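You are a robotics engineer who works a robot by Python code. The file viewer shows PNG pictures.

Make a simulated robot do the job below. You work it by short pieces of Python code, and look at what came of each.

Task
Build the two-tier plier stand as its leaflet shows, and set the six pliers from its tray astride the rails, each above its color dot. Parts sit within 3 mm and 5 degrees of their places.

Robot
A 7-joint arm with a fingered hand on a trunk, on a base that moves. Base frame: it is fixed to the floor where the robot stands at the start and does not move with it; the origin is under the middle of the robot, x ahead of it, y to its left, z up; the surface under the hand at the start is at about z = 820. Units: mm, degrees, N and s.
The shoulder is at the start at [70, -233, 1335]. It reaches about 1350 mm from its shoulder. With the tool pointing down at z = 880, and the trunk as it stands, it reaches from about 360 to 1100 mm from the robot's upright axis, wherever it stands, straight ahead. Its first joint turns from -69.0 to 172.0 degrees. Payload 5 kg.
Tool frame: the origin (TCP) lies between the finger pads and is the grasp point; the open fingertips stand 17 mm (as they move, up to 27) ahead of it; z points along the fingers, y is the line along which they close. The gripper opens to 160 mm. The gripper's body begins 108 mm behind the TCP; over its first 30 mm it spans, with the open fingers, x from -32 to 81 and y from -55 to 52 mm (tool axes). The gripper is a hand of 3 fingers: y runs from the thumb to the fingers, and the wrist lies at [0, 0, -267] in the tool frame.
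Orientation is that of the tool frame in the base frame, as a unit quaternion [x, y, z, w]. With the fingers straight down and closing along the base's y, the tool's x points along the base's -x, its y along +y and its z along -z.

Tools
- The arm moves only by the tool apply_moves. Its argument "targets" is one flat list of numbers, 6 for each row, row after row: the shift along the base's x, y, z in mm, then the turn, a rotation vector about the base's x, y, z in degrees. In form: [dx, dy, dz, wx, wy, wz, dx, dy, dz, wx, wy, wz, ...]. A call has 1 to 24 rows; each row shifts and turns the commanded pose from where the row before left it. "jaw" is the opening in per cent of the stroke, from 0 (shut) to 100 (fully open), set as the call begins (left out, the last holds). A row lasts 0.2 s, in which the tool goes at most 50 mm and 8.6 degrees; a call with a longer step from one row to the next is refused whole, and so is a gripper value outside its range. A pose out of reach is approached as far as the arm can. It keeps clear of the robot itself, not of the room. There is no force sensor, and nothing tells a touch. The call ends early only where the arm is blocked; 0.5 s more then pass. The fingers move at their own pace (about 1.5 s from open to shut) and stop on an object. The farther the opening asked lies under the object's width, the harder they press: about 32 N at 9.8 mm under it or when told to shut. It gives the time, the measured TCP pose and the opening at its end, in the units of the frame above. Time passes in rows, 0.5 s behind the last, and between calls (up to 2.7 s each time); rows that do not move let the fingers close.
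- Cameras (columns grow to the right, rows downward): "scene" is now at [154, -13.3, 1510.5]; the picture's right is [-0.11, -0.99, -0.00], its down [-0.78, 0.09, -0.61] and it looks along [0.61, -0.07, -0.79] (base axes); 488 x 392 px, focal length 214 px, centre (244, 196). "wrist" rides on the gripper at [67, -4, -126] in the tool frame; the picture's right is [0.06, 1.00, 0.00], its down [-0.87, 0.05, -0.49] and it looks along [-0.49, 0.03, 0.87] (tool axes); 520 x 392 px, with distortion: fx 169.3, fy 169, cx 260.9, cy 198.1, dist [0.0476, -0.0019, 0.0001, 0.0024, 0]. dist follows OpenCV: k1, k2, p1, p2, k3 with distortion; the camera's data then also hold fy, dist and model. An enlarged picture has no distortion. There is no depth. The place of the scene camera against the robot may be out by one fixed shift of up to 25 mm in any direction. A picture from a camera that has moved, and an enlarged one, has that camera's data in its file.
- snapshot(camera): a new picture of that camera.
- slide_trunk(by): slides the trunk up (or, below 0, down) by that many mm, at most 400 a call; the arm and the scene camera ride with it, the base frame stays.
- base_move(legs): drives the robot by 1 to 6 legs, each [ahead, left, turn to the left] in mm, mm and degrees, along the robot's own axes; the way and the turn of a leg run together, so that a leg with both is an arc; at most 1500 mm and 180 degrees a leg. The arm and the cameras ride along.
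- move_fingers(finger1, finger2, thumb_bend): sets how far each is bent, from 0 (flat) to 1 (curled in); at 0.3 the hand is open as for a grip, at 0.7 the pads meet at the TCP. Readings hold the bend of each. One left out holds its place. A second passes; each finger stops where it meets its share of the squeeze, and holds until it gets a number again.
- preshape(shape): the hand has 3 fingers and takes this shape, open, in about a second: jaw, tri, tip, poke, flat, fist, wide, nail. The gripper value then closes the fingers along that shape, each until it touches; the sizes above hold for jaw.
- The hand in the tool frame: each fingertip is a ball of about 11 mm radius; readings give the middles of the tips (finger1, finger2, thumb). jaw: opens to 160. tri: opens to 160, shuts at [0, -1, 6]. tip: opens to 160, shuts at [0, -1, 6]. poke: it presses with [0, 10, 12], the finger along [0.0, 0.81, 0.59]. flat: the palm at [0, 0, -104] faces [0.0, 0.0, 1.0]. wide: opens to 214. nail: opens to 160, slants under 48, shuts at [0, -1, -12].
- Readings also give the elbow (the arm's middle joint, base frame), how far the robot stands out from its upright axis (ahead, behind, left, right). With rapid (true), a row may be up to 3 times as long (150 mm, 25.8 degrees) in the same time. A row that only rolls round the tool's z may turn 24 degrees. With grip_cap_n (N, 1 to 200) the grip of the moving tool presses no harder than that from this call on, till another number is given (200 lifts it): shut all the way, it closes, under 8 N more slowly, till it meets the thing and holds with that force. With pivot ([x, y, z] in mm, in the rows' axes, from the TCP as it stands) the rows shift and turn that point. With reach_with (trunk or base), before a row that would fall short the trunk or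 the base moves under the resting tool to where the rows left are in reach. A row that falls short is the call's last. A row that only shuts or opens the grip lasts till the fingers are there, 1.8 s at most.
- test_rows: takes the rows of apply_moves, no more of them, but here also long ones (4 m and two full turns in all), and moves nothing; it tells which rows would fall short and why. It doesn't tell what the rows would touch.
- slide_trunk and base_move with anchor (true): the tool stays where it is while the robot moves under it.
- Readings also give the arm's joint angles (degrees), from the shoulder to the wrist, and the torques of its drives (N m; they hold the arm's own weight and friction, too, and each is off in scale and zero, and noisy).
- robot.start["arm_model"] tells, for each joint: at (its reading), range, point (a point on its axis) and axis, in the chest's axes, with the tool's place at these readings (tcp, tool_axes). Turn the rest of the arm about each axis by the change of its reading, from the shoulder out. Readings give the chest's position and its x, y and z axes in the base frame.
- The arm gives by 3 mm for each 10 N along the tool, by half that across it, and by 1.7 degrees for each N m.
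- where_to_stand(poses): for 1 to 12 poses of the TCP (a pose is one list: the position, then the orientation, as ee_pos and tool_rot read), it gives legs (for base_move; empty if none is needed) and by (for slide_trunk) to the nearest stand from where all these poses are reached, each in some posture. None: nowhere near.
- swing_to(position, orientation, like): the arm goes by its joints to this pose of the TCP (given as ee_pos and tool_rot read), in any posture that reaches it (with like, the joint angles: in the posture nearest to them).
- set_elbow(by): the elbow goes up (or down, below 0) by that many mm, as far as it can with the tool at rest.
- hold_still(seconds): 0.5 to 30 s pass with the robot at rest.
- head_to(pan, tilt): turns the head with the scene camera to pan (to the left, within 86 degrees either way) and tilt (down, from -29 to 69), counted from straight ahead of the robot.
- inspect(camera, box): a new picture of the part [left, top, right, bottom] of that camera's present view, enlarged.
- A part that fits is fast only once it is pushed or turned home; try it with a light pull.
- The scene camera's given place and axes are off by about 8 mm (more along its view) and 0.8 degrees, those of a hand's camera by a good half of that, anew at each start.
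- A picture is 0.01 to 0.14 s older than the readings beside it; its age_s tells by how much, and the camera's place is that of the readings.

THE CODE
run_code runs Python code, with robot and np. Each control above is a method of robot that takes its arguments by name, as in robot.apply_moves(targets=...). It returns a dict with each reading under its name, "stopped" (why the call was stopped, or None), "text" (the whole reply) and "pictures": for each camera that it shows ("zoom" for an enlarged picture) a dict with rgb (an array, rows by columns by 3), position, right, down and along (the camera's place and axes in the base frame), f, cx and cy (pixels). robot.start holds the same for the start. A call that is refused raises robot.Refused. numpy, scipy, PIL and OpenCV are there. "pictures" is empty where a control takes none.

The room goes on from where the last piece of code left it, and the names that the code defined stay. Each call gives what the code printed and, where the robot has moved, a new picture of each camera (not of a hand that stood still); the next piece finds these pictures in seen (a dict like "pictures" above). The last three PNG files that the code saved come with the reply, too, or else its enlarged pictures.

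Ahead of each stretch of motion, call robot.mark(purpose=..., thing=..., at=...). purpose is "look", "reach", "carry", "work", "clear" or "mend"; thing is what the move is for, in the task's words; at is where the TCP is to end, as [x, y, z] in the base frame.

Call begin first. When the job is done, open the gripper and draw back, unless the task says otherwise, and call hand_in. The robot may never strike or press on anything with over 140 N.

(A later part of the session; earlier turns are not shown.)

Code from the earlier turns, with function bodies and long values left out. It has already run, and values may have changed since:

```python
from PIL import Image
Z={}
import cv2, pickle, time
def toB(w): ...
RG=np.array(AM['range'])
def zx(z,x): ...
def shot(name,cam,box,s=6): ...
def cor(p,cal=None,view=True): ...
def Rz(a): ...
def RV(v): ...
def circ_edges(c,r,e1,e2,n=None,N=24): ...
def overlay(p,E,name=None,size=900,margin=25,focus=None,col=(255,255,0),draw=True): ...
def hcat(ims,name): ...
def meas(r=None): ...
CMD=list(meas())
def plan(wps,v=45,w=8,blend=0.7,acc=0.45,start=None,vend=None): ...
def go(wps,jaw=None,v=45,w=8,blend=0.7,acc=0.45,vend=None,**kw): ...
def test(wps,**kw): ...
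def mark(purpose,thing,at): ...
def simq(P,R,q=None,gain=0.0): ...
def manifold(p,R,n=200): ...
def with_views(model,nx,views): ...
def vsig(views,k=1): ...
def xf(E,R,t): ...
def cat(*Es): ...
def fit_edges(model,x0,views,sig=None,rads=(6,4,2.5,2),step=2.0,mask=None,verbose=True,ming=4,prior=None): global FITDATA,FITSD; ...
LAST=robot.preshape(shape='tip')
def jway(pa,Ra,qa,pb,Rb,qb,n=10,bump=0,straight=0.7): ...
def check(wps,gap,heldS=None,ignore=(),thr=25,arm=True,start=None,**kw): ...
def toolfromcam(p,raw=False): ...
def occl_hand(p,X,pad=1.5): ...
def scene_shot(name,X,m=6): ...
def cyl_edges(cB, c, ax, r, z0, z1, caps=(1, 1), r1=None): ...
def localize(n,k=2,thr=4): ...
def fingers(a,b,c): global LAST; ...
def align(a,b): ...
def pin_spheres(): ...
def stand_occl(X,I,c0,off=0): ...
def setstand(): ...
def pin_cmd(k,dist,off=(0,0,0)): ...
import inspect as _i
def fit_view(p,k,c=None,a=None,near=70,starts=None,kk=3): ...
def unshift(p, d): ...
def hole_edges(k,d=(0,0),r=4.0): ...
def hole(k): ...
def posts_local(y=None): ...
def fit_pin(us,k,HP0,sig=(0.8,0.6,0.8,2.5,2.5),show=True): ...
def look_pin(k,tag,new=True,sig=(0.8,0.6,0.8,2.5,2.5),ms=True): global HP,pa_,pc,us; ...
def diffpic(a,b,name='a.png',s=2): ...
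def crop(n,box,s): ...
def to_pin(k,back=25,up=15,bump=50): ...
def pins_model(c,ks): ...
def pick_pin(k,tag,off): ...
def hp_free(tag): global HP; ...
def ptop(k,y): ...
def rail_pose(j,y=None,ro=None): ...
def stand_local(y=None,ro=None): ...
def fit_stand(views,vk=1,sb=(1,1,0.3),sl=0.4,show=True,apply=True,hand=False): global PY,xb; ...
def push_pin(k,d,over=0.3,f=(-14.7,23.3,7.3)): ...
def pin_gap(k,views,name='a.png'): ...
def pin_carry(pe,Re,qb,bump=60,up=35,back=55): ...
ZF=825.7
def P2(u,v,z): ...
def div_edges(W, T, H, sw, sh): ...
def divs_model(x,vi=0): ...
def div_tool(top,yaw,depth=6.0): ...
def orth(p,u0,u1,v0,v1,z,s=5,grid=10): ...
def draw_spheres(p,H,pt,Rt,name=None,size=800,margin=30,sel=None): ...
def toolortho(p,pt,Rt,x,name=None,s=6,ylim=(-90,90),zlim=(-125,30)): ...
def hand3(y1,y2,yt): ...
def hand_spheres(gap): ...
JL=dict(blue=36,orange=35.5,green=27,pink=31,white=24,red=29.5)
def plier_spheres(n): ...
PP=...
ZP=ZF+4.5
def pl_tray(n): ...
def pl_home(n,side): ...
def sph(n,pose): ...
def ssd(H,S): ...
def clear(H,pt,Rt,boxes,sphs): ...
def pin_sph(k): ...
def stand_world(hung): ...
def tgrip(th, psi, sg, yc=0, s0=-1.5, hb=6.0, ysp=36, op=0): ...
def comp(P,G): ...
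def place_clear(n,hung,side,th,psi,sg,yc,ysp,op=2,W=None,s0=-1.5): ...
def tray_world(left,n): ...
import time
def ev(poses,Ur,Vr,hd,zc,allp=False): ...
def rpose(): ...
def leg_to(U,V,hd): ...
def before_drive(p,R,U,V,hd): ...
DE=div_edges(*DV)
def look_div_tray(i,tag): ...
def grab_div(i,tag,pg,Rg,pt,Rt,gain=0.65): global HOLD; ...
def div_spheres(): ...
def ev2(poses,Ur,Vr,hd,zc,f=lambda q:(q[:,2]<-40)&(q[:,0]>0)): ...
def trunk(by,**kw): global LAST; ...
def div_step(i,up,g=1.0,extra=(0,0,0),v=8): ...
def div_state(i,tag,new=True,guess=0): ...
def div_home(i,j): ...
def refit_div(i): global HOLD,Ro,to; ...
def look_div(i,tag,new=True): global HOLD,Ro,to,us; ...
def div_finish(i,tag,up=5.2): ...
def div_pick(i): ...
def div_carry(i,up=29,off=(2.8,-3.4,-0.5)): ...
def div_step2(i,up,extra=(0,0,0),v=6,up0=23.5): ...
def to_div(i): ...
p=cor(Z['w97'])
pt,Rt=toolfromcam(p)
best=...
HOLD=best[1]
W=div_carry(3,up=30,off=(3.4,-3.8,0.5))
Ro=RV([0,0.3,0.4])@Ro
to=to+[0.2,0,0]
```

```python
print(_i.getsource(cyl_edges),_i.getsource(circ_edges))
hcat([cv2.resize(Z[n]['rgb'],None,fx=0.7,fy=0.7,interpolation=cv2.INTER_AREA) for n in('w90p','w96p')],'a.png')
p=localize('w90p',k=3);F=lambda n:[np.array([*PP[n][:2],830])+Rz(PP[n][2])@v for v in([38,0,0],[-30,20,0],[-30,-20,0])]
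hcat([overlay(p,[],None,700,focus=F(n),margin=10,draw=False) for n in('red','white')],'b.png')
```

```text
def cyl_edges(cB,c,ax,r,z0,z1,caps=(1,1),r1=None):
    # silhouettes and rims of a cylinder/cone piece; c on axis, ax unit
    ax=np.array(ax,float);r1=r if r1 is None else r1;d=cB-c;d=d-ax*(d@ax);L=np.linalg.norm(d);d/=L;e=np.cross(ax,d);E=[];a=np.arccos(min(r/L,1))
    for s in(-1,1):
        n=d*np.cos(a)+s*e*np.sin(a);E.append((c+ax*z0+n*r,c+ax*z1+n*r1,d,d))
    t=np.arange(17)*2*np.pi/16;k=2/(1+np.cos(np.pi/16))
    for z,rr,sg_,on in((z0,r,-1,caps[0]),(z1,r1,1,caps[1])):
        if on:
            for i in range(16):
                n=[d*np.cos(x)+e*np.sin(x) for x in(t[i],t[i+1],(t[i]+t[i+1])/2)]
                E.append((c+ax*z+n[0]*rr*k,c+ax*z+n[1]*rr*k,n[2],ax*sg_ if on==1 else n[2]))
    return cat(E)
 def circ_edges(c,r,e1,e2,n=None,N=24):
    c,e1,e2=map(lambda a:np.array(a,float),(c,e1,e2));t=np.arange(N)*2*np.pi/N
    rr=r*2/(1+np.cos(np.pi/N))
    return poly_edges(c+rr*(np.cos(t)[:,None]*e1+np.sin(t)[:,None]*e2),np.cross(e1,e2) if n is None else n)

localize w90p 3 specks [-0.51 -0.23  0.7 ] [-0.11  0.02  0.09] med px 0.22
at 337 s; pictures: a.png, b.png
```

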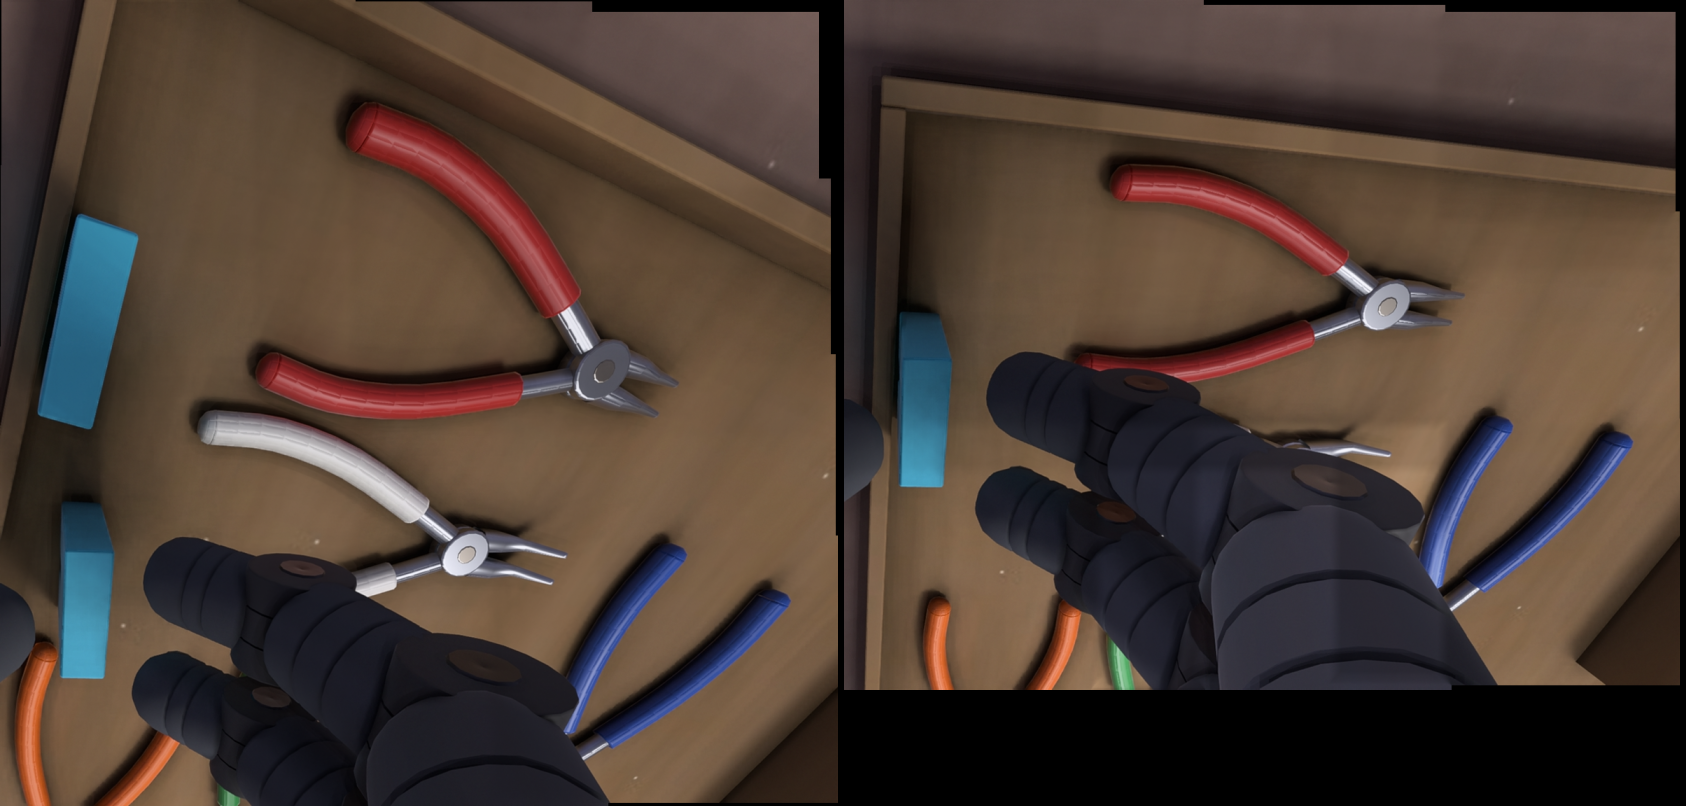

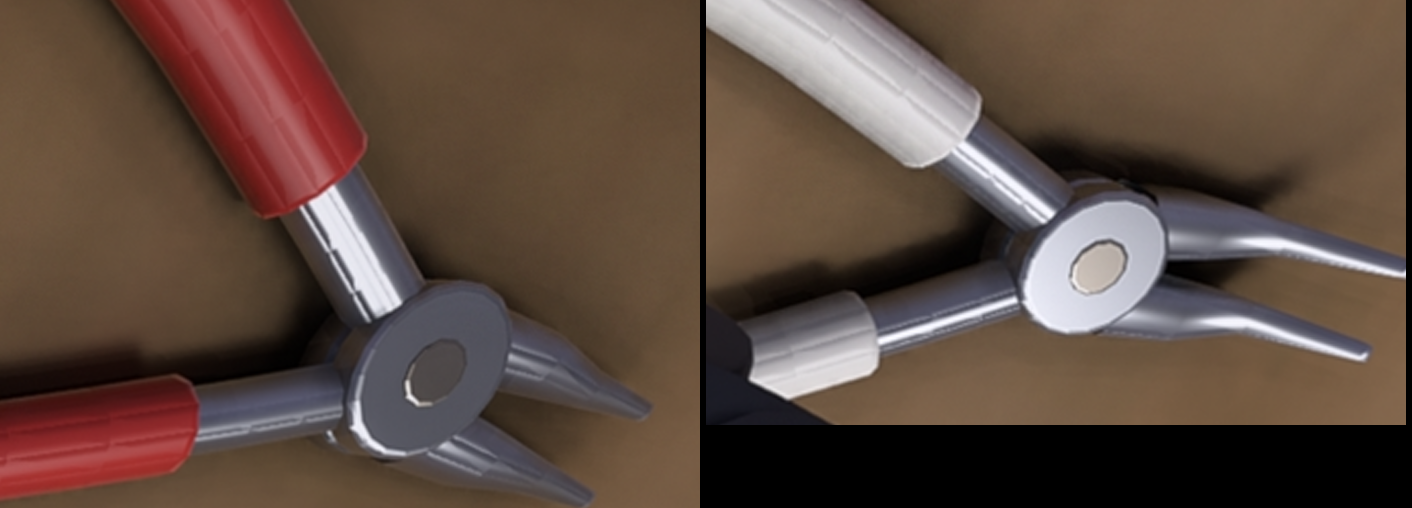

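```python
from scipy.interpolate import CubicSpline
PM=np.array([4.5,3.1,7.5,3.8, 11.3,20.8,26.4,26.5, 0.,0.])  # handle r, shank r, disc r, disc half height, lateral x4, ds start, ds end
def tube(cB,P,r):
    T=np.gradient(P,axis=0);T/=np.linalg.norm(T,axis=1)[:,None];d=cB-P;d-=T*(d*T).sum(1)[:,None];d/=np.linalg.norm(d,axis=1)[:,None];e=np.cross(T,d);out=[]
    for s in(-1,1):
        Q=P+s*e*np.reshape(r,(-1,1));out.append(np.stack([Q[:-1],Q[1:],d[:-1],d[:-1]],1))
    return np.concatenate(out)
def pl_edges(cB,R,t,al=0.,m=None,face=None):
    m=PM if m is None else m;c=R.T@(cB-t);s_=np.array([19.8+m[8],41.3,65.9,88.3+m[9]]);cs=CubicSpline(s_,m[4:8]);ss=np.linspace(s_[0]+1,s_[-1],9);E=[]
    for sg in(-1,1):
        A=Rz(-sg*al);P=np.c_[-ss,sg*cs(ss),0*ss]@A.T;E.append(tube(c,P,m[0]))
        p0=A@np.array([-s_[0],sg*m[4],0]);E.append(tube(c,np.outer([0.42,0.65,0.9],p0),m[1]))
        a=P[-1]-P[-2];a/=np.linalg.norm(a);d=c-P[-1];d/=np.linalg.norm(d);u=a-d*(a@d);u/=np.linalg.norm(u);w=np.cross(d,u);tt=np.linspace(-1.2,1.2,5)
        Q=P[-1]+m[0]*1.02*(np.cos(tt)[:,None]*u+np.sin(tt)[:,None]*w);E.append(np.stack([Q[:-1],Q[1:],np.tile(d,(4,1)),np.tile(d,(4,1))],1))
    f=np.sign(c[2]) if face is None else face
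    E+=[circ_edges([0,0,f*m[3]],m[2]-0.2,[1,0,0],[0,1,0],[0,0,f],14),circ_edges([0,0,f*(m[3]+0.3)],2.65,[1,0,0],[0,1,0],[0,0,f],8)]
    return xf(cat(*E),R,t)
names=list(PP);VN=['w75','w85p','w90p','w96p','t74','t75']
for n,src in(('w85p','w85'),('w90p','w90'),('w96p','w96')): localize(src,k=3)
vs=[cor(Z[n]) for n in VN]
def allpl(x,vi):
    cB=toB(vs[vi]['position']);return cat(*[pl_edges(cB,Rz(x[11+4*i+2]),np.array([*x[11+4*i:13+4*i],x[10]]),x[14+4*i],x[:10]) for i in range(6)])
x0=np.r_[PM,ZP,np.array([[*PP[n],0] for n in names]).ravel()]
t0=time.time()
x=fit_edges(with_views(allpl,35,vs),np.r_[x0,np.zeros(36)],vs,sig=np.r_[[.5]*4,[1]*6,.7,[2,2,2,1]*6,vsig(vs,1)],rads=(8,4,2),ming=4,step=2,mask=lambda vi,X,uv,I:~occl_hand(vs[vi],X,3),verbose=False)
print(time.time()-t0,x[:11],x[11:35].reshape(6,4),x[35:].reshape(6,6),[(len(e),round(float(np.median(abs(e))),2)) for e in FITDATA[1]])
M=with_views(allpl,35,vs)
for j,(vi,nm) in enumerate(((1,'a'),(2,'b'),(5,'c'))):
    im=overlay(vs[vi],M(x,vi),None,1200,focus=[[[330,700,830],[170,660,830],[230,780,830],[330,770,830]],[[520,730,830],[400,730,830],[420,600,830],[500,590,830]],[[160,780,830],[520,740,830],[450,500,830]]][j],margin=30);Image.fromarray(im).save(nm+'.png')
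```

```text
localize w85 2 specks [0.03 1.04 0.58] [ 0.05 -0.1  -0.01] med px 0.03
localize w90 6 specks [-0.21 -0.3   1.09] [-0.06 -0.03  0.07] med px 0.09
localize w96 5 specks [0.45 0.02 0.95] [-0.   -0.05  0.09] med px 0.11
74.00487732887268 [  4.52   2.44   7.67   3.94  10.5   20.27  26.51  26.33  -0.34   0.96 829.96] [[357.45 541.76 175.08   0.04]
 [294.77 660.43 176.25   0.02]
 [274.54 732.16 178.81  -0.01]
 [217.72 741.09  75.15  -0.  ]
 [432.61 634.71 -82.26   0.02]
 [489.62 626.28 -90.98   0.02]] [[-0.01  0.08 -0.18 -0.03 -0.   -0.  ]
 [-0.18 -0.34  0.3   0.    0.02  0.01]
 [ 0.09  0.08 -0.01 -0.04  0.01 -0.01]
 [ 0.07 -0.03 -0.08 -0.01  0.   -0.01]
 [ 0.31 -0.04 -0.56 -0.01  0.07 -0.03]
 [ 0.32 -0.14  0.22 -0.02  0.08 -0.06]] [(622, 0.41), (274, 0.4), (483, 0.47), (364, 0.39), (970, 0.23), (1016, 0.32)]
at 337 s; pictures: a.png, b.png, c.png
```

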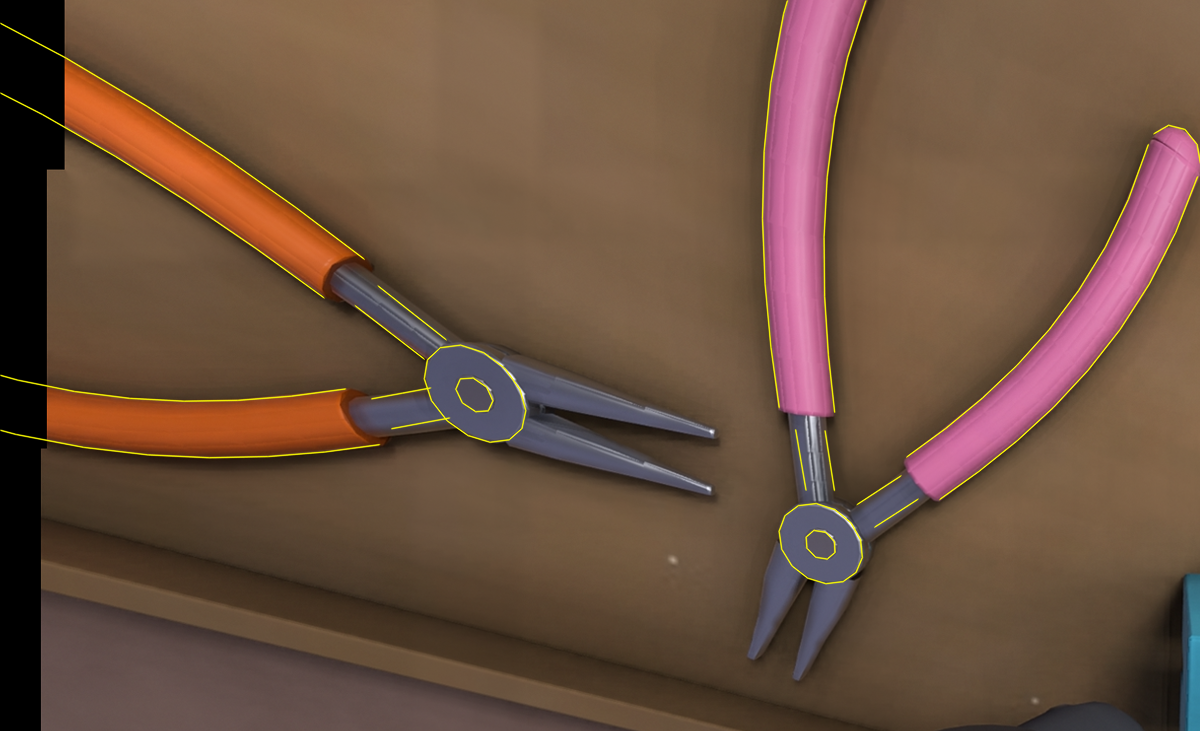

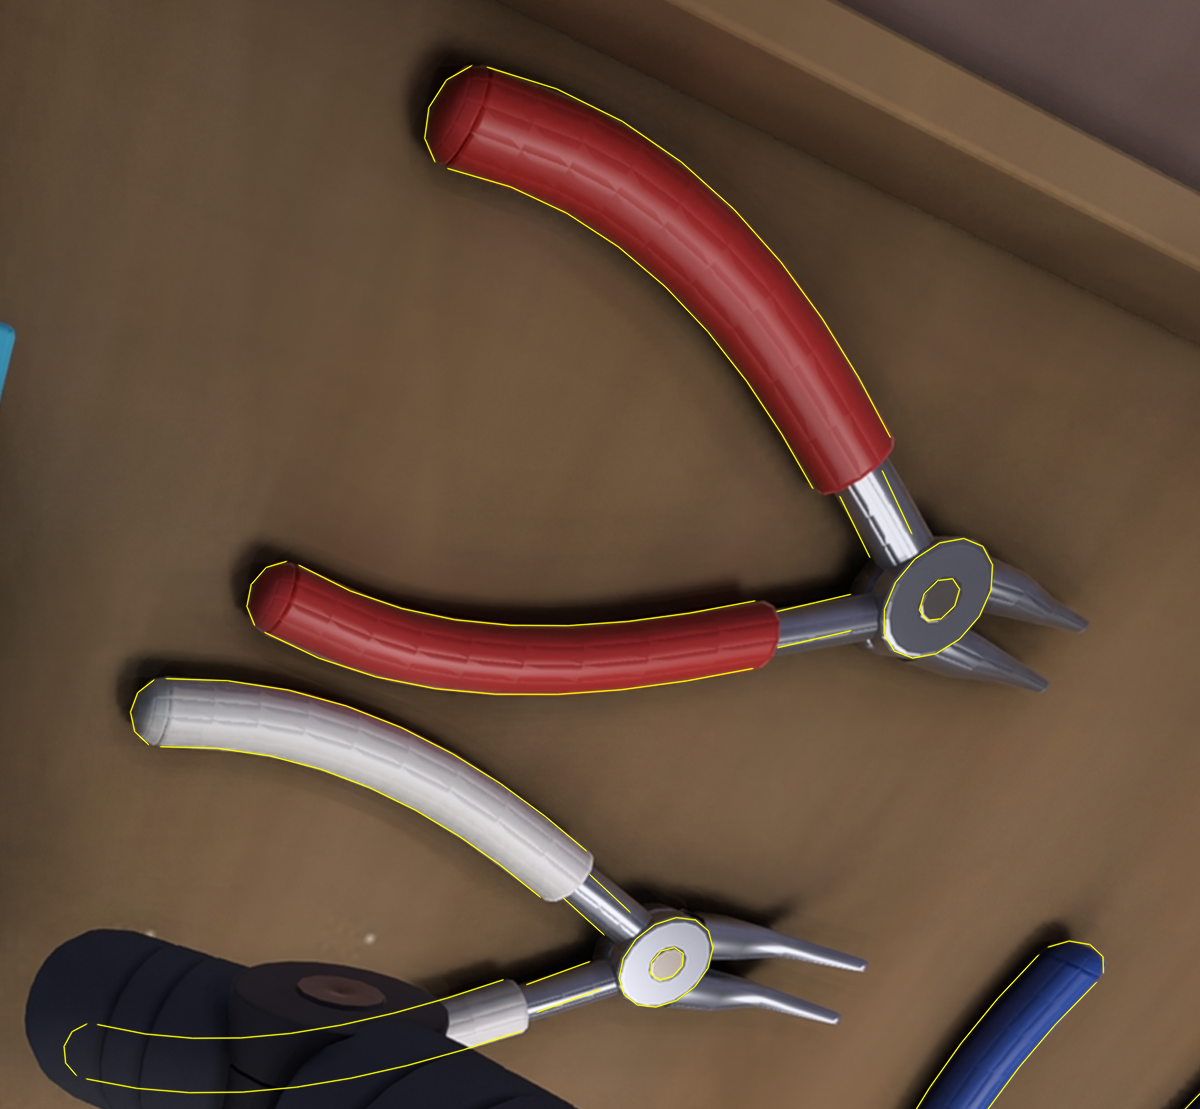

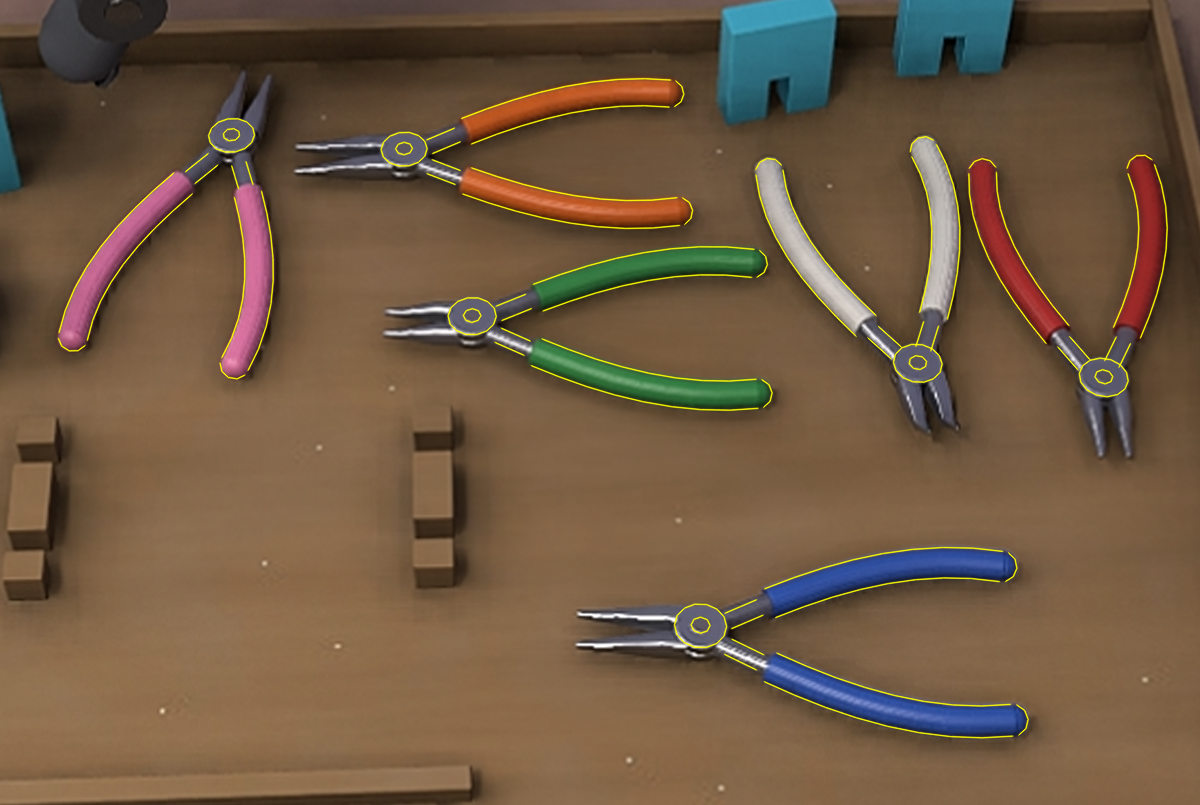

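```python
PM=x[:10].copy();PM[1]=2.9;ZP=829.96+0.1
for i,n in enumerate(names): PP[n]=x[11+4*i:14+4*i].copy()
for n in['w2','w3','w5','w12','w17','w22','w28','w30','w34','w36','w39','w40','w41','w44','w47','w52','w77','w81','w83','w86','w91','w97','w100']:
    st=Z[n]['st'];f=np.array(st.get('fingertips',np.zeros((3,3))));print(n,st['finger_gap'],st.get('bend'),f.tolist(),round(f[:2,1].mean()-f[2,1],1))
```

```text
w2 160.1 [0.3, 0.3, 0.3] [[14.8, 89.7, 6.4], [-15.6, 90.2, 6.3], [0.2, -92.2, 5.5]] 182.2
w3 43.3 [0.59, 0.59, 0.59] [[15.1, 32.7, 5.6], [-15.6, 32.0, 6.1], [0.1, -34.3, 4.6]] 66.6
w5 26.0 [0.64, 0.64, 0.64] [[14.6, 22.8, 6.6], [-15.4, 22.3, 5.7], [-0.4, -23.7, 4.7]] 46.2
w12 26.6 [0.64, 0.64, 0.63] [[14.6, 23.4, 5.9], [-15.0, 23.7, 5.6], [-0.1, -23.2, 3.4]] 46.8
w17 45.6 [0.59, 0.59, 0.59] [[15.8, 32.0, 5.9], [-14.9, 33.3, 5.8], [1.1, -33.8, 4.1]] 66.4
w22 38.6 [0.61, 0.61, 0.6] [[15.0, 29.2, 6.3], [-15.6, 29.4, 6.1], [0.9, -30.1, 5.1]] 59.4
w28 10.7 [0.68, 0.68, 0.67] [[14.7, 16.1, 6.1], [-15.3, 14.5, 6.1], [0.4, -16.6, 5.2]] 31.9
w30 2.5 [0.7, 0.7, 0.7] [[15.0, 11.4, 5.1], [-15.5, 10.7, 5.6], [0.1, -10.4, 4.2]] 21.5
w34 19.5 [0.66, 0.66, 0.65] [[14.8, 20.3, 6.3], [-14.7, 18.8, 6.2], [-0.8, -20.5, 4.0]] 40.0
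w36 2.8 [0.7, 0.7, 0.69] [[15.0, 10.6, 5.0], [-15.1, 9.1, 5.9], [0.0, -11.6, 4.1]] 21.4
w39 22.6 [0.64, 0.64, 0.65] [[15.5, 22.8, 7.3], [-14.9, 22.0, 5.9], [0.1, -23.5, 4.2]] 45.9
w40 16.6 [0.66, 0.66, 0.66] [[15.1, 18.8, 6.0], [-14.9, 18.6, 6.1], [0.4, -20.9, 5.5]] 39.6
w41 0.1 [0.71, 0.71, 0.7] [[15.0, 7.1, 5.1], [-14.8, 9.0, 5.6], [-0.2, -10.5, 4.0]] 18.6
w44 16.5 [0.66, 0.66, 0.66] [[15.7, 19.9, 6.4], [-15.8, 18.6, 7.9], [-0.1, -19.2, 5.0]] 38.4
w47 11.0 [0.7, 0.7, 0.7] [[14.8, 10.0, 6.9], [-14.6, 8.4, 6.3], [-0.1, -11.1, 5.7]] 20.3
w52 22.1 [0.64, 0.64, 0.64] [[15.1, 22.6, 7.7], [-14.5, 21.9, 7.3], [-0.9, -24.4, 5.4]] 46.6
w77 9.8 [0.68, 0.68, 0.67] [[14.9, 14.0, 6.3], [-14.8, 14.6, 5.7], [0.1, -16.3, 4.4]] 30.6
w81 11.1 [0.69, 0.68, 0.67] [[14.9, 14.0, 6.3], [-14.8, 14.6, 5.7], [-0.5, -15.4, 4.3]] 29.7
w83 0.0 [0.72, 0.72, 0.7] [[14.4, 5.4, 4.4], [-15.3, 4.8, 5.3], [0.8, -3.3, 3.0]] 8.4
w86 9.9 [0.68, 0.68, 0.68] [[15.8, 16.0, 5.6], [-14.7, 15.5, 5.9], [0.9, -16.8, 4.6]] 32.6
w91 11.1 [0.68, 0.68, 0.68] [[15.1, 15.2, 5.6], [-15.5, 14.8, 5.2], [0.4, -15.1, 4.0]] 30.1
w97 11.5 [0.69, 0.68, 0.67] [[14.3, 14.1, 5.5], [-15.1, 13.2, 5.1], [-0.1, -13.9, 4.0]] 27.6
w100 25.6 [0.64, 0.64, 0.63] [[15.3, 21.6, 6.3], [-14.9, 22.3, 6.1], [0.0, -23.4, 3.7]] 45.4
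at 337 s; pictures: none, as the robot has not moved
```

```python
HC=np.array([[-19.5,10.5],[-30.5,15.7],[-41.3,20.3],[-53.5,24.0],[-65.9,26.5],[-77,27.1],[-89.3,26.3]]);HPV=10.3
def plier_spheres(n):
    S=[(3.8*np.cos(t),3.8*np.sin(t),0,3.9) for t in np.arange(8)*np.pi/4];bent=n in('white','green')
    for s in(-1,1):
        for t in np.linspace(0,1,7): S.append((5+(JL[n]-6)*t,s*(3.7+1.2*t),bent*max(0,t-0.45)*16,3.5-2.2*t))
        for a in(-7,-11,-15,-19): S.append((a,s*(4+0.48*(-a-6)),0,2.9))
        for a in np.arange(-22,-90,-4.45): S.append((a,s*np.interp(-a,-HC[:,0],HC[:,1]),0,4.5))
    return np.array(S)
def agrip(s0,zt=-12+11-4.4,flip=1,pitch=0):
    # vertical hand over the flat plier; zt: tool z of the plier's mid-plane
    R=RV([0,pitch,0])@zx([0,0,-1],[flip,0,0]);return R,np.array([s0,0,0])-R@[0,0,zt]
G=agrip(5);pk=comp(pl_tray('blue'),G);pp_=comp(pl_home('blue',1),agrip(5,pitch=12))
print(manifold(*pk).round(0));print(pp_[1]);print(manifold(*pp_).round(0));print(LAST['joint angles'])
```

```text
[[  92.   23. -146.  112.  -37.  -16. -171.  599.  648. 1518.]
 [  47.   41.  -78.  108.  -83.  -35.  171.  775.  500. 1231.]
 [   6.   23.  -39.  110.   64. -114.   -2.  697.  225. 1010.]
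 [   2.   18.  -31.  111.   51. -111.    3.  670.  182.  994.]
 [  -2.   11.  -21.  113.   31. -109.   12.  625.  128.  978.]
 [  -5.    5.  -13.  113.   12. -108.   21.  577.   91.  971.]
 [  -6.   -5.    0.  113.  -17. -108.   35.  491.   59.  972.]
 [  -4.  -13.   10.  112.  -38. -110.   45.  420.   56.  983.]
 [  -2.  -19.   19.  111.  -55. -112.   52.  361.   65.  998.]]
[[-0.21 -0.01 -0.98]
 [-0.    1.   -0.01]
 [ 0.98  0.   -0.21]]
[[  70.   62. -131.   46.  -83.  112.   48.  934.  467. 1408.]
 [  64.   65. -116.   47.  -82.  102.   54.  956.  440. 1402.]
 [  59.   68. -104.   49.  -78.   96.   62.  973.  417. 1397.]
 [  37.   76.  -89.   61.   41.   86.  171. 1025.  329. 1392.]
 [  50.   72.  -89.   54.  -65.   88.   78.  999.  379. 1398.]
 [  39.   77.  -88.   63.   27.   85.  159. 1031.  325. 1405.]
 [  39.   78.  -87.   64.   14.   85.  148. 1033.  323. 1412.]
 [  34.   73.  -86.   56.   60.   87. -171. 1013.  335. 1364.]
 [  39.   78.  -84.   65.   -1.   85.  135. 1034.  324. 1416.]
 [  46.   74.  -84.   58.  -52.   86.   91. 1013.  358. 1403.]
 [  40.   78.  -82.   64.  -17.   85.  122. 1032.  328. 1416.]
 [  43.   76.  -82.   61.  -40.   86.  102. 1022.  344. 1409.]
 [  30.   70.  -80.   52.   71.   90. -159. 1003.  336. 1338.]
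 [  24.   67.  -68.   48.   79.   97. -147.  990.  331. 1304.]
 [  19.   64.  -55.   47.   82.  105. -140.  979.  323. 1276.]
 [  16.   61.  -43.   46.   83.  114. -134.  967.  315. 1250.]]
[76.7, 89.0, -98.3, 112.3, -66.8, -6.0, 35.4]
at 337 s; pictures: none, as the robot has not moved
```

```python
_h3=hand3
def hand3(y1,y2,yt):
    S=_h3(y1,y2,yt);S=S[S[:,4]<40];N=[]
    for x,y,tag in((15,y1,41),(-15,y2,42)):
        for dx in(-3.5,3.5): N.append((x+dx,y-2,6.1+13,1,tag))
    for dx in(-3.5,3.5): N.append((dx,-yt-3.5,4.5+14.1,1,43))
    return np.r_[S,N]
def tgrip(th,psi,sg,yc=0,s0=0,ysp=55,op=0,dy=29.6):
    yf=dy/2-0.25+yc;yt=dy/2+0.25-yc;F=np.array([-15*sg,yf,6.1]);T=np.array([0,-yt,4.5]);m=(F+T)/2
    ct=(F-T)/np.linalg.norm(F-T);zt=np.array([0,0,1.])-ct*ct[2];zt/=np.linalg.norm(zt);At=np.stack([np.cross(ct,zt),ct,zt],1)
    c=Rz(psi)@[0,sg,0];z=Rz(psi)@[-np.sin(np.radians(th)),0,-np.cos(np.radians(th))];R=np.stack([np.cross(c,z),c,z],1)@At.T
    H0=hand3(*((ysp,yf) if sg>0 else (yf,ysp)),yt);H0[H0[:,4]<4,3]=np.minimum(H0[H0[:,4]<4,3],10.5);tf=2 if sg>0 else 1
    for it in range(3):
        h=((H0[:,:3]-m)@R.T)[:,2]-H0[:,3];hf=h[np.isin(H0[:,4],(tf,40+tf))].min();ht=h[np.isin(H0[:,4],(3,43))].min()
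        if it<2: R=RV(np.cross(c,[0,0,1])*np.degrees((ht-hf)/33))@R
    H=hand3(*((ysp,yf+op) if sg>0 else (yf+op,ysp)),yt+op)
    return (R,np.array([s0,0,-min(hf,ht)-(ZP-ZF)])-R@m),H
for th in(35,40,50,55,60):
    G,H=tgrip(th,0,1);X=H[:,:3]@G[0].T+G[1];z=X[:,2]+ZP-ZF-H[:,3];print(th,'ball heights',X[H[:,4]==2][0,2]+ZP-ZF,X[H[:,4]==3][0,2]+ZP-ZF,{int(t):round(float(z[H[:,4]==t].min()),1) for t in(13,23,30)})
ALL=list(PP)
def best_q(p,R,f=lambda q:(q[:,2]<-20)&(q[:,0]>0)):
    r=rpose();m,qq=ev2({'a':(p,R)},r[0][0],r[0][1],r[1],LAST['chest position'][2],f);return int(m[0]),qq[0].round(0).astype(int).tolist()
for n,left in(('white',ALL),('red',ALL),('red',[a for a in ALL if a!='white'])):
    bx,sp=tray_world(left,n)
    for sg in(1,-1):
        for psi in(-12,0,12):
            r=[]
            for th in(50,55,60):
                G,H=tgrip(th,psi,sg,op=3.5);pt,Rt=comp(pl_tray(n),G);c=list(clear(H,pt,Rt,bx,sp).items())[0];r.append('%d: %s %s'%(th,*c))
            print(n,sg,psi,' | '.join(r))
for n in('white','red','green'):
    for sg in(1,-1):
        G,H=tgrip(55,0,sg);print(n,sg,'pick',best_q(*comp(pl_tray(n),G)),'right',best_q(*comp(pl_home(n,1),G)),'left',best_q(*comp(pl_home(n,-1),G)))
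```

```text
35 ball heights 13.7995433022935 14.841777560939931 {13: 15.5, 23: 33.2, 30: 95.6}
40 ball heights 13.398982269997646 14.442892512789626 {13: 13.7, 23: 29.0, 30: 87.4}
50 ball heights 12.318843733701556 13.342354276779474 {13: 9.5, 23: 19.5, 30: 68.3}
55 ball heights 11.647420492867127 12.649006522319382 {13: 7.1, 23: 14.3, 30: 57.6}
60 ball heights 10.89497164966076 11.86701570185835 {13: 4.6, 23: 9.0, 30: 46.2}
white 1 -12 50: green (10.4, 3) | 55: green (9.1, 3) | 60: green (7.8, 3)
white 1 0 50: red (11.5, 2) | 55: red (11.3, 2) | 60: blue (8.7, 13)
white 1 12 50: red (10.1, 2) | 55: blue (6.9, 13) | 60: blue (1.6, 13)
white -1 -12 50: red (11.2, 13) | 55: red (8.0, 13) | 60: red (4.6, 13)
white -1 0 50: red (7.7, 13) | 55: red (4.4, 13) | 60: red (0.7, 13)
white -1 12 50: red (5.7, 13) | 55: red (2.3, 13) | 60: red (-1.4, 13)
red 1 -12 50: tR (-0.3, 2) | 55: white (-2.1, 13) | 60: white (-3.8, 13)
red 1 0 50: tR (-1.1, 2) | 55: tR (-1.9, 2) | 60: tR (-3.0, 2)
red 1 12 50: tR (-1.0, 2) | 55: tR (-2.0, 2) | 60: tR (-3.2, 2)
red -1 -12 50: tR (-2.4, 13) | 55: tR (-5.3, 13) | 60: tR (-9.4, 13)
red -1 0 50: tR (-5.3, 13) | 55: tR (-8.2, 13) | 60: tR (-10.8, 13)
red -1 12 50: tR (-6.7, 3) | 55: tR (-8.6, 3) | 60: tR (-11.7, 13)
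red 1 -12 50: tR (-0.3, 2) | 55: tR (-1.0, 2) | 60: tR (-1.9, 2)
red 1 0 50: tR (-1.1, 2) | 55: tR (-1.9, 2) | 60: tR (-3.0, 2)
red 1 12 50: tR (-1.0, 2) | 55: tR (-2.0, 2) | 60: tR (-3.2, 2)
red -1 -12 50: tR (-2.4, 13) | 55: tR (-5.3, 13) | 60: tR (-9.4, 13)
red -1 0 50: tR (-5.3, 13) | 55: tR (-8.2, 13) | 60: tR (-10.8, 13)
red -1 12 50: tR (-6.7, 3) | 55: tR (-8.6, 3) | 60: tR (-11.7, 13)
white 1 pick (28, [6, 48, -66, 115, 53, -51, 99]) right (31, [81, 84, -108, 88, -52, 34, -94]) left (3, [102, 51, -141, 106, -81, -19, 135])
white -1 pick (28, [25, 54, -90, 115, 55, -52, -16]) right (34, [69, 86, -96, 91, -49, 31, 138]) left (3, [102, 50, -141, 103, -81, -14, 4])
red 1 pick (21, [3, 48, -63, 115, 62, -53, 96]) right (22, [78, 83, -106, 71, -62, 42, -111]) left (3, [100, 66, -135, 102, -81, -26, 118])
red -1 pick (27, [3, 51, -64, 116, 56, -51, -26]) right (26, [70, 86, -98, 75, -57, 40, 123]) left (2, [101, 64, -137, 99, -81, -22, -12])
green 1 pick (-1, [31, 9, -52, 73, -1, -114, -153]) right (35, [20, 90, -55, 89, -48, 35, -100]) left (2, [97, 62, -139, 112, -82, -29, 134])
green -1 pick (-1, [30, -22, 29, 70, 83, 15, -55]) right (39, [65, 92, -101, 92, -43, 33, 133]) left (2, [97, 61, -139, 110, -82, -24, 4])
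at 337 s; pictures: none, as the robot has not moved
```

```python
import inspect as _i
ps=robot.snapshot(camera='scene')['pictures']['scene']
Image.fromarray(cv2.resize(ps['rgb'],None,fx=2.5,fy=2.5,interpolation=cv2.INTER_CUBIC)).save('sc.png')
X=np.array([[150,500,826],[540,500,826],[150,790,826],[540,790,826]])
p=scene_shot('tray_now',X)
Image.fromarray(p['rgb']).save('tray.png');print(p['rgb'].shape)
```

```text
(408, 605, 3)
at 337 s; pictures: sc.png, tray.png
```

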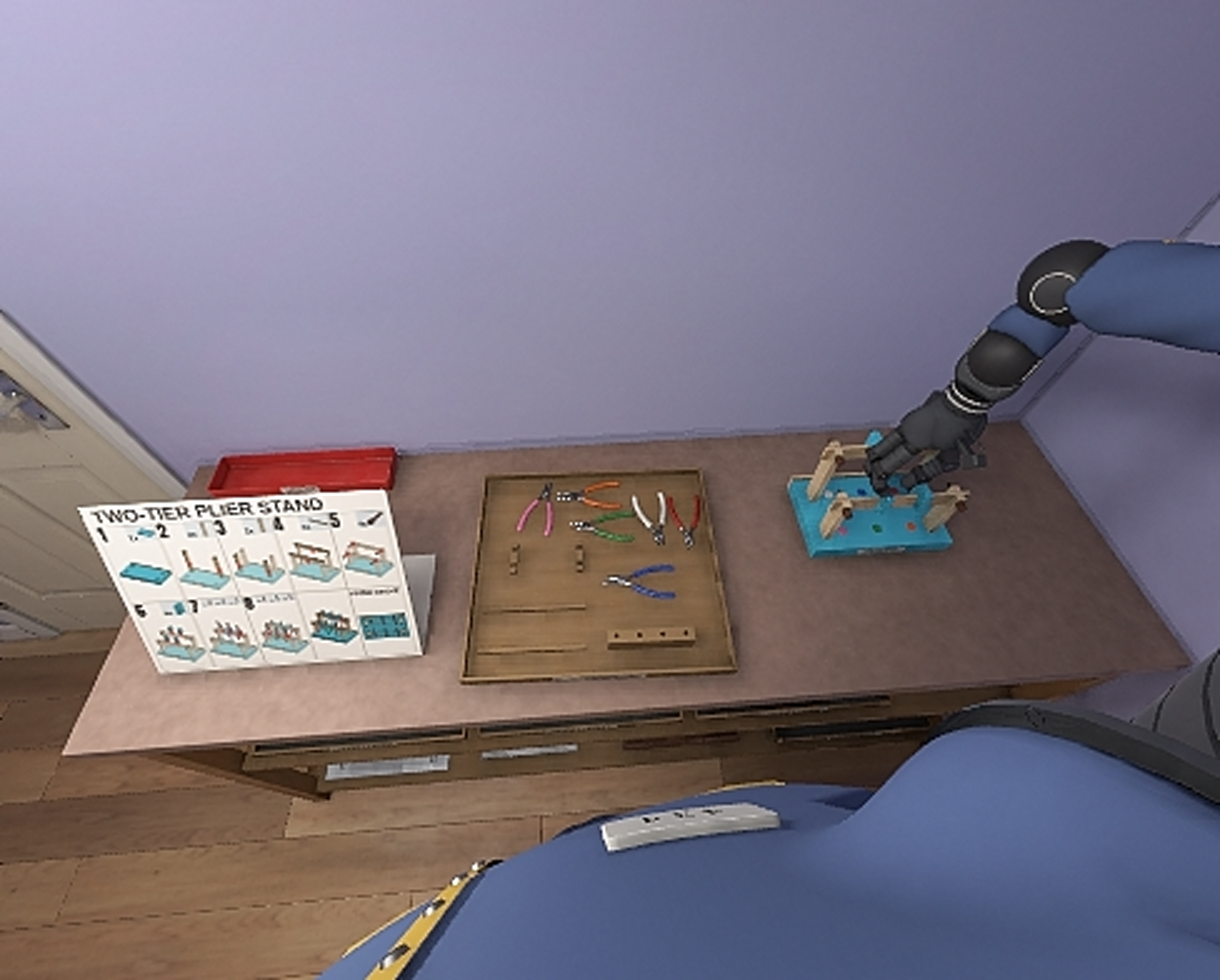

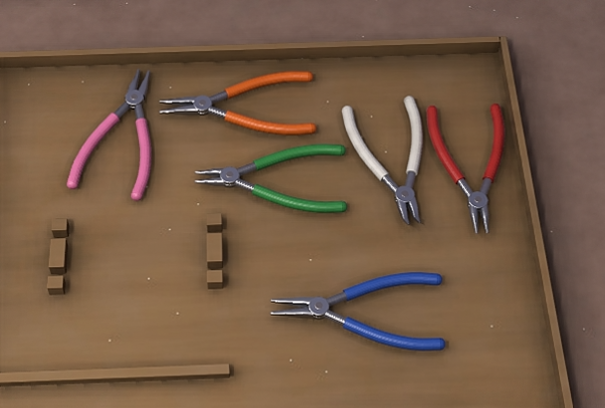

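```python
print([k for k in Z.keys()][:200])
r=robot.inspect(camera='scene',box=[50,232,172,272]);p=r['pictures']['zoom'];print(p['rgb'].shape)
p=shot('leaf_now','scene',[50,232,172,272])
Image.fromarray(cv2.resize(p['rgb'],None,fx=2,fy=2,interpolation=cv2.INTER_CUBIC)).save('leaf.png')
```

```text
['h48_full', 'h48_a', 'h48_b', 'h48_c', 'h48_d', 'start_scene', 'start_wrist', 'w0_a', 'w0_b', 'w0_c', 's1', 'w1', 'leaf', 's1hand', 'w1all', 's2t', 's2b', 'w2', 's2h', 's2m', 'w3', 's3', 'w4', 's4', 'sr', 'w5', 's5', 'w6', 's6', 'w7', 's7', 'w8', 's8', 'w9', 's9', 'w10', 's10', 'w11', 's11', 'w12', 's12', 'w13', 's13', 'w14', 's14', 'w15', 's15', 'w16', 's16', 's16t', 'w17', 'w18', 's18', 'w19', 's19', 'w20', 's20', 'w21', 's21', 'w22', 's22', 'w23', 's23', 'w24', 's24', 'w25', 's25', 'w26', 's26', 'w27', 's27', 's27t', 'w28', 's28', 'w29', 's29', 's29b', 'w30', 's30', 'w31', 's31', 'w32', 's32', 'w33', 's33', 'w34', 's34', 'w35', 's35', 'w36', 's36', 'w37', 's37', 'w38', 's38', 's38t', 'w39', 's39', 'w40', 's40', 'w41', 's41', 'w42', 'w43', 'w44', 's44', 'w45', 'w46', 's46', 'w47', 's47', 'w48', 's48', 'w49', 's49', 's50', 'w50', 's51', 'w51', 's52', 'w52', 's53', 'w53', 's54', 'w55', 's55', 'w56g', 'w56', 's56', 'w57', 's57', 'w58', 's58', 's59', 's60', 'w61', 's61', 'w62g', 'w62', 's62', 'w63', 's63', 'w64', 's64', 's65', 's66', 'w67', 's67', 'w68g', 'w68', 's68', 'w69', 's69', 'w70', 's70', 'w71', 's71', 'w72', 's72', 's73', 't74', 'h74', 'w74', 'w75', 't75', 'w76', 'w77', 's77', 'w78', 's78', 'w79', 's79', 'w80', 's80', 'w81', 's81', 'w82', 's82', 'w83', 's83', 'w84', 's84', 'w85', 'w85p', 'w86', 's86', 'w87', 's87', 'w88', 's88', 'w89', 's89', 'w90', 'w90p', 'w91', 's91', 'w92', 's92', 'w93', 's93']
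(392, 488, 3)
at 337 s; pictures: leaf.png
```

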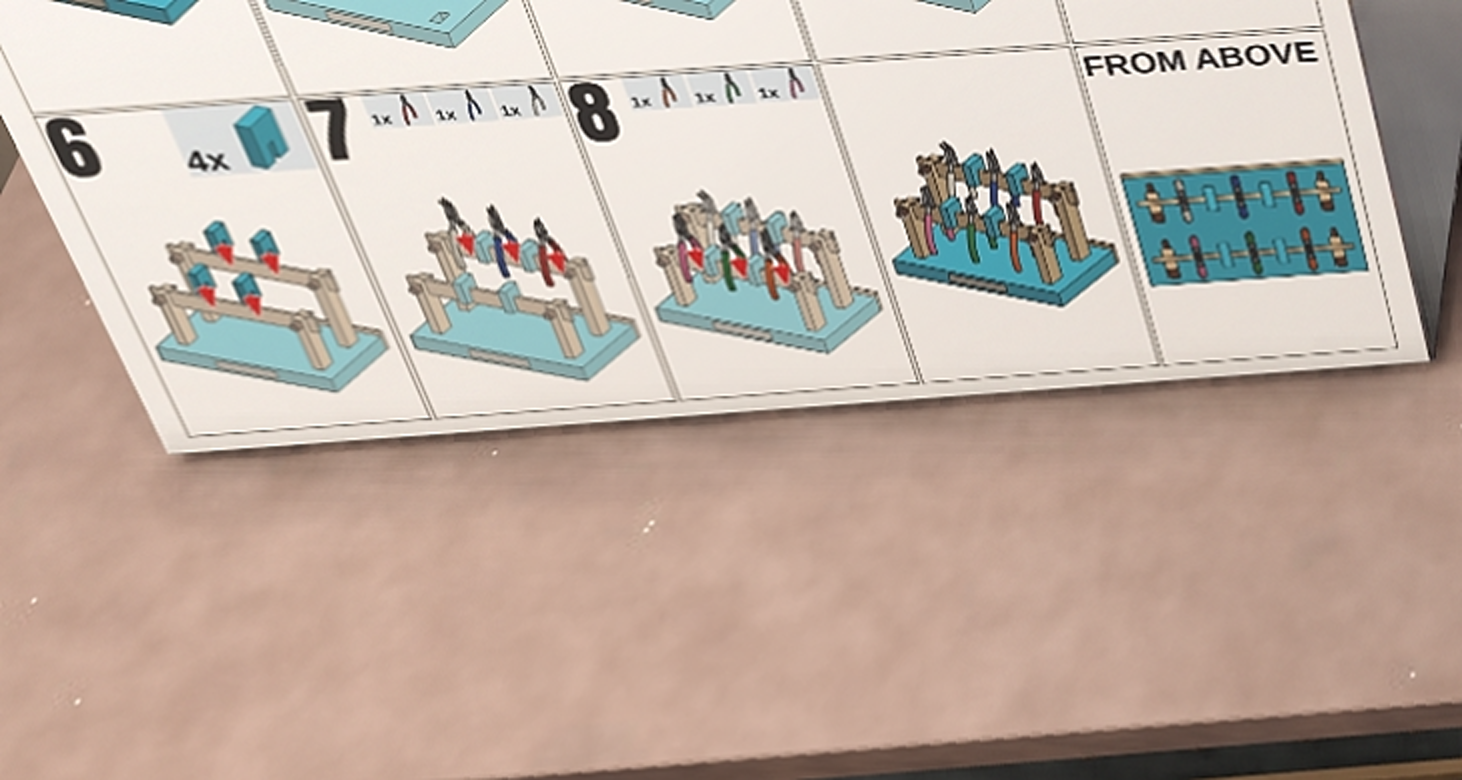

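```python
np.set_printoptions(precision=2,suppress=True,linewidth=170)
n='white';left=list(PP)
for th in(50,55,58,60):
    G,H=tgrip(th,0,1,ysp=55,op=4);pt,Rt=comp(pl_tray(n),G);bx,sp=tray_world(left,n)
    print(th,pt,best_q(pt,Rt),list(clear(H,pt,Rt,bx,sp).items())[:4])
    X=H[:,:3]@Rt.T+pt;h=X[:,2]-H[:,3]-ZF
    print('   low',{int(k):round(float(h[H[:,4]==k].min()),1) for k in np.unique(H[:,4])})
    pp,Rp=comp(pl_home(n,1),G);print('   place',pp,best_q(pp,Rp),place_clear(n,[],1,th,0,1,0,55))
print(RG)
```

```text
50 [429.48 634.72 847.39] (27, [36, 54, -101, 116, 52, -63, 121]) [('red', (11.3, 2)), ('green', (14.1, 3)), ('blue', (18.0, 13)), ('tR', (43.2, 12))]
   low {1: 36.2, 2: 3.2, 3: 1.0, 11: 52.0, 12: 18.7, 13: 8.5, 21: 77.7, 22: 47.4, 23: 19.1, 30: 68.3, 31: 135.2, 32: 98.3, 33: 141.5, 41: 34.4, 42: 1.4, 43: -1.4}
   place [ 791.62  698.12 1002.99] (34, [76, 84, -105, 86, -50, 39, -95]) ('sdiv-11', (2.5, 2))
55 [429.57 633.99 846.69] (28, [6, 48, -66, 115, 53, -51, 99]) [('red', (11.0, 2)), ('blue', (13.2, 13)), ('green', (13.5, 3)), ('tR', (41.6, 12))]
   low {1: 37.8, 2: 2.6, 3: 0.2, 11: 52.5, 12: 17.6, 13: 6.1, 21: 75.5, 22: 44.0, 23: 13.8, 30: 57.6, 31: 127.1, 32: 85.5, 33: 122.3, 41: 36.7, 42: 1.5, 43: -1.5}
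   place [ 790.91  698.12 1003.74] (31, [81, 84, -108, 88, -52, 34, -94]) ('sdiv-11', (3.2, 2))
58 [429.62 633.54 846.19] (29, [1, 45, -59, 114, 54, -46, 94]) [('blue', (10.4, 13)), ('red', (10.9, 2)), ('green', (13.2, 3)), ('tR', (40.5, 12))]
   low {1: 38.7, 2: 2.2, 3: -0.3, 11: 52.5, 12: 16.7, 13: 4.5, 21: 73.8, 22: 41.7, 23: 10.6, 30: 50.8, 31: 120.5, 32: 77.4, 33: 110.2, 41: 38.0, 42: 1.5, 43: -1.5}
   place [ 790.41  698.13 1004.18] (31, [87, 84, -114, 89, -53, 31, -93]) ('sdiv-11', (3.7, 2))
60 [429.65 633.25 845.83] (25, [4, 46, -65, 113, 58, -44, 95]) [('blue', (8.6, 13)), ('red', (10.7, 2)), ('green', (13.0, 3)), ('tR', (39.5, 12))]
   low {1: 39.2, 2: 1.9, 3: -0.7, 11: 52.5, 12: 16.2, 13: 3.5, 21: 72.6, 22: 40.1, 23: 8.4, 30: 46.2, 31: 115.9, 32: 71.8, 33: 101.8, 41: 38.8, 42: 1.5, 43: -1.5}
   place [ 790.05  698.13 1004.48] (28, [79, 84, -104, 90, -56, 28, -93]) ('sdiv-11', (4.0, 2))
[[ -66.  170.]
 [ -23.  147.]
 [-147.  147.]
 [   2.  144.]
 [ -84.   84.]
 [-115.  115.]
 [-172.  172.]]
at 337 s; pictures: none, as the robot has not moved
```

```python
TH=55
G,H=tgrip(TH,0,1,ysp=55,op=4);pk,Rk=comp(pl_tray('white'),G)
OFFT=np.array([-3.5,3,0.])
pre=pk-OFFT+[0,0,24]
qn=np.array(LAST['joint angles'])
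p1=CMD[0]+[-50,-15,25]
w=jway(p1,CMD[1],qn,pre+[15,-5,40],Rk,[6,48,-66,115,53,-51,99],n=10,bump=25)
wps=[(p1,CMD[1])]+w+[(pre,Rk)]
check(wps,60,thr=45);t=test(wps)
rows,P,R=plan(wps);print(simq(P,R,gain=0.05)[::2])
```

```text
24 rows; nearest (mm,row,part): {'trayfloor': (14.3, 24, 43), 'sdiv1-1': (19.2, 0.25, 43), 'bench': (19.9, 24, 43), 'sdiv-1-1': (23.1, 1.5, 43), 'srail-1': (26.7, 4.5, 43), 'post-1-1': (29.9, 4.25, 43), 'spin0': (32.3, 4.25, 43), 'spin2': (37.8, 0.25, 2)}
24 rows: every row is in reach
fingertips at the last pose, as now bent (base frame): [[787.0, -28.0, 886.0], [783.0, -49.0, 864.0], [749.0, -14.0, 859.0]]
[[  76.68   88.55  -97.76  113.62  -67.68   -6.14   37.23    1.   1513.04]
 [  75.47   88.86  -97.18  120.19  -60.01   -9.67   44.66    1.   1513.12]
 [  71.06   89.99  -99.43  123.53  -40.47  -13.6    49.23    1.   1511.87]
 [  65.97   89.33 -102.2   125.19  -21.48  -16.41   54.48    1.   1504.88]
 [  60.31   86.88 -104.46  125.92   -3.89  -19.44   60.58    1.   1488.53]
 [  54.38   83.06 -105.59  126.11   11.77  -23.31   67.28    1.   1461.25]
 [  48.56   78.38 -105.46  125.97   25.35  -28.17   74.13    1.   1424.16]
 [  43.2    73.25 -104.26  125.6    36.99  -33.96   80.81    1.   1380.36]
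 [  38.46   67.95 -102.19  125.03   46.93  -40.49   87.18    1.   1333.61]
 [  34.26   62.68  -99.33  124.27   55.6   -47.7    92.99    1.   1286.73]
 [  30.12   57.36  -95.3   123.25   63.72  -55.26   97.53    1.   1239.62]
 [  26.7    52.55  -91.71  119.11   65.86  -58.26  101.88    1.   1198.53]]
at 337 s; pictures: scene, wrist
```

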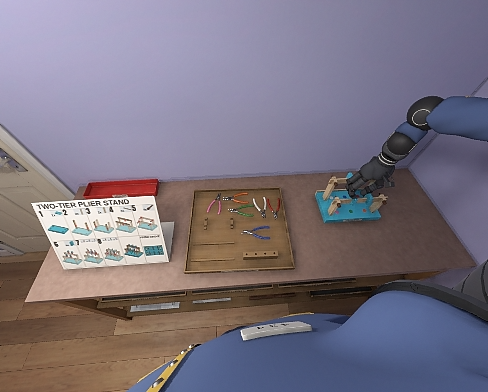

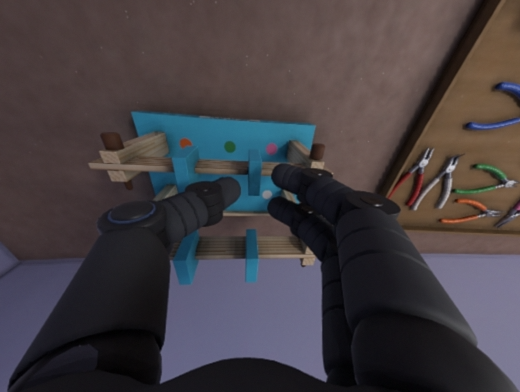

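```python
mark('reach','white pliers',pk)
go(wps,jaw=19/1.6,grip_cap_n=12,vend=0.35)
fingers(0.476,0.648,0.658)
Z['w94']=shot('w94','wrist',[190,130,330,270],s=5)
pt,Rt=meas();X=np.array([[380,580,826],[520,580,826],[380,740,826],[520,740,826],[400,600,900]])
scene_shot('s94',X)
hcat([Z['w94']['rgb'],cv2.resize(Z['s94']['rgb'],None,fx=2,fy=2,interpolation=cv2.INTER_CUBIC)],'a.png')
```

```text
t 343.1 pos [429.49 632.99 868.9 ] err [-3.57  2.   -1.79] rot err [ 0.11 -0.17  0.08] gap 20.8 stopped None 
 q [37.0, 50.9, -106.0, 117.5, 71.7, -60.2, 105.1] tau [25.88, 16.67, 10.78, 13.93, 1.9, 0.92, -0.13] 
 tips [[15.0, 19.6, 5.4], [-14.8, 20.0, 5.9], [0.3, -22.0, 5.0]] [0.66, 0.65, 0.65]
t 344.3 pos [429.49 632.99 869.3 ] err [-3.57  2.   -1.39] rot err [ 0.09 -0.12  0.22] gap 52.1 stopped None 
 q [37.1, 50.9, -106.0, 117.6, 71.5, -60.3, 105.2] tau [25.14, 17.65, 10.36, 12.66, 1.68, 0.94, -0.14] 
 tips [[15.5, 44.2, 8.4], [-15.0, 22.8, 6.2], [0.5, -21.9, 5.2]] [0.53, 0.64, 0.65]
at 344 s; pictures: scene, wrist, a.png
```

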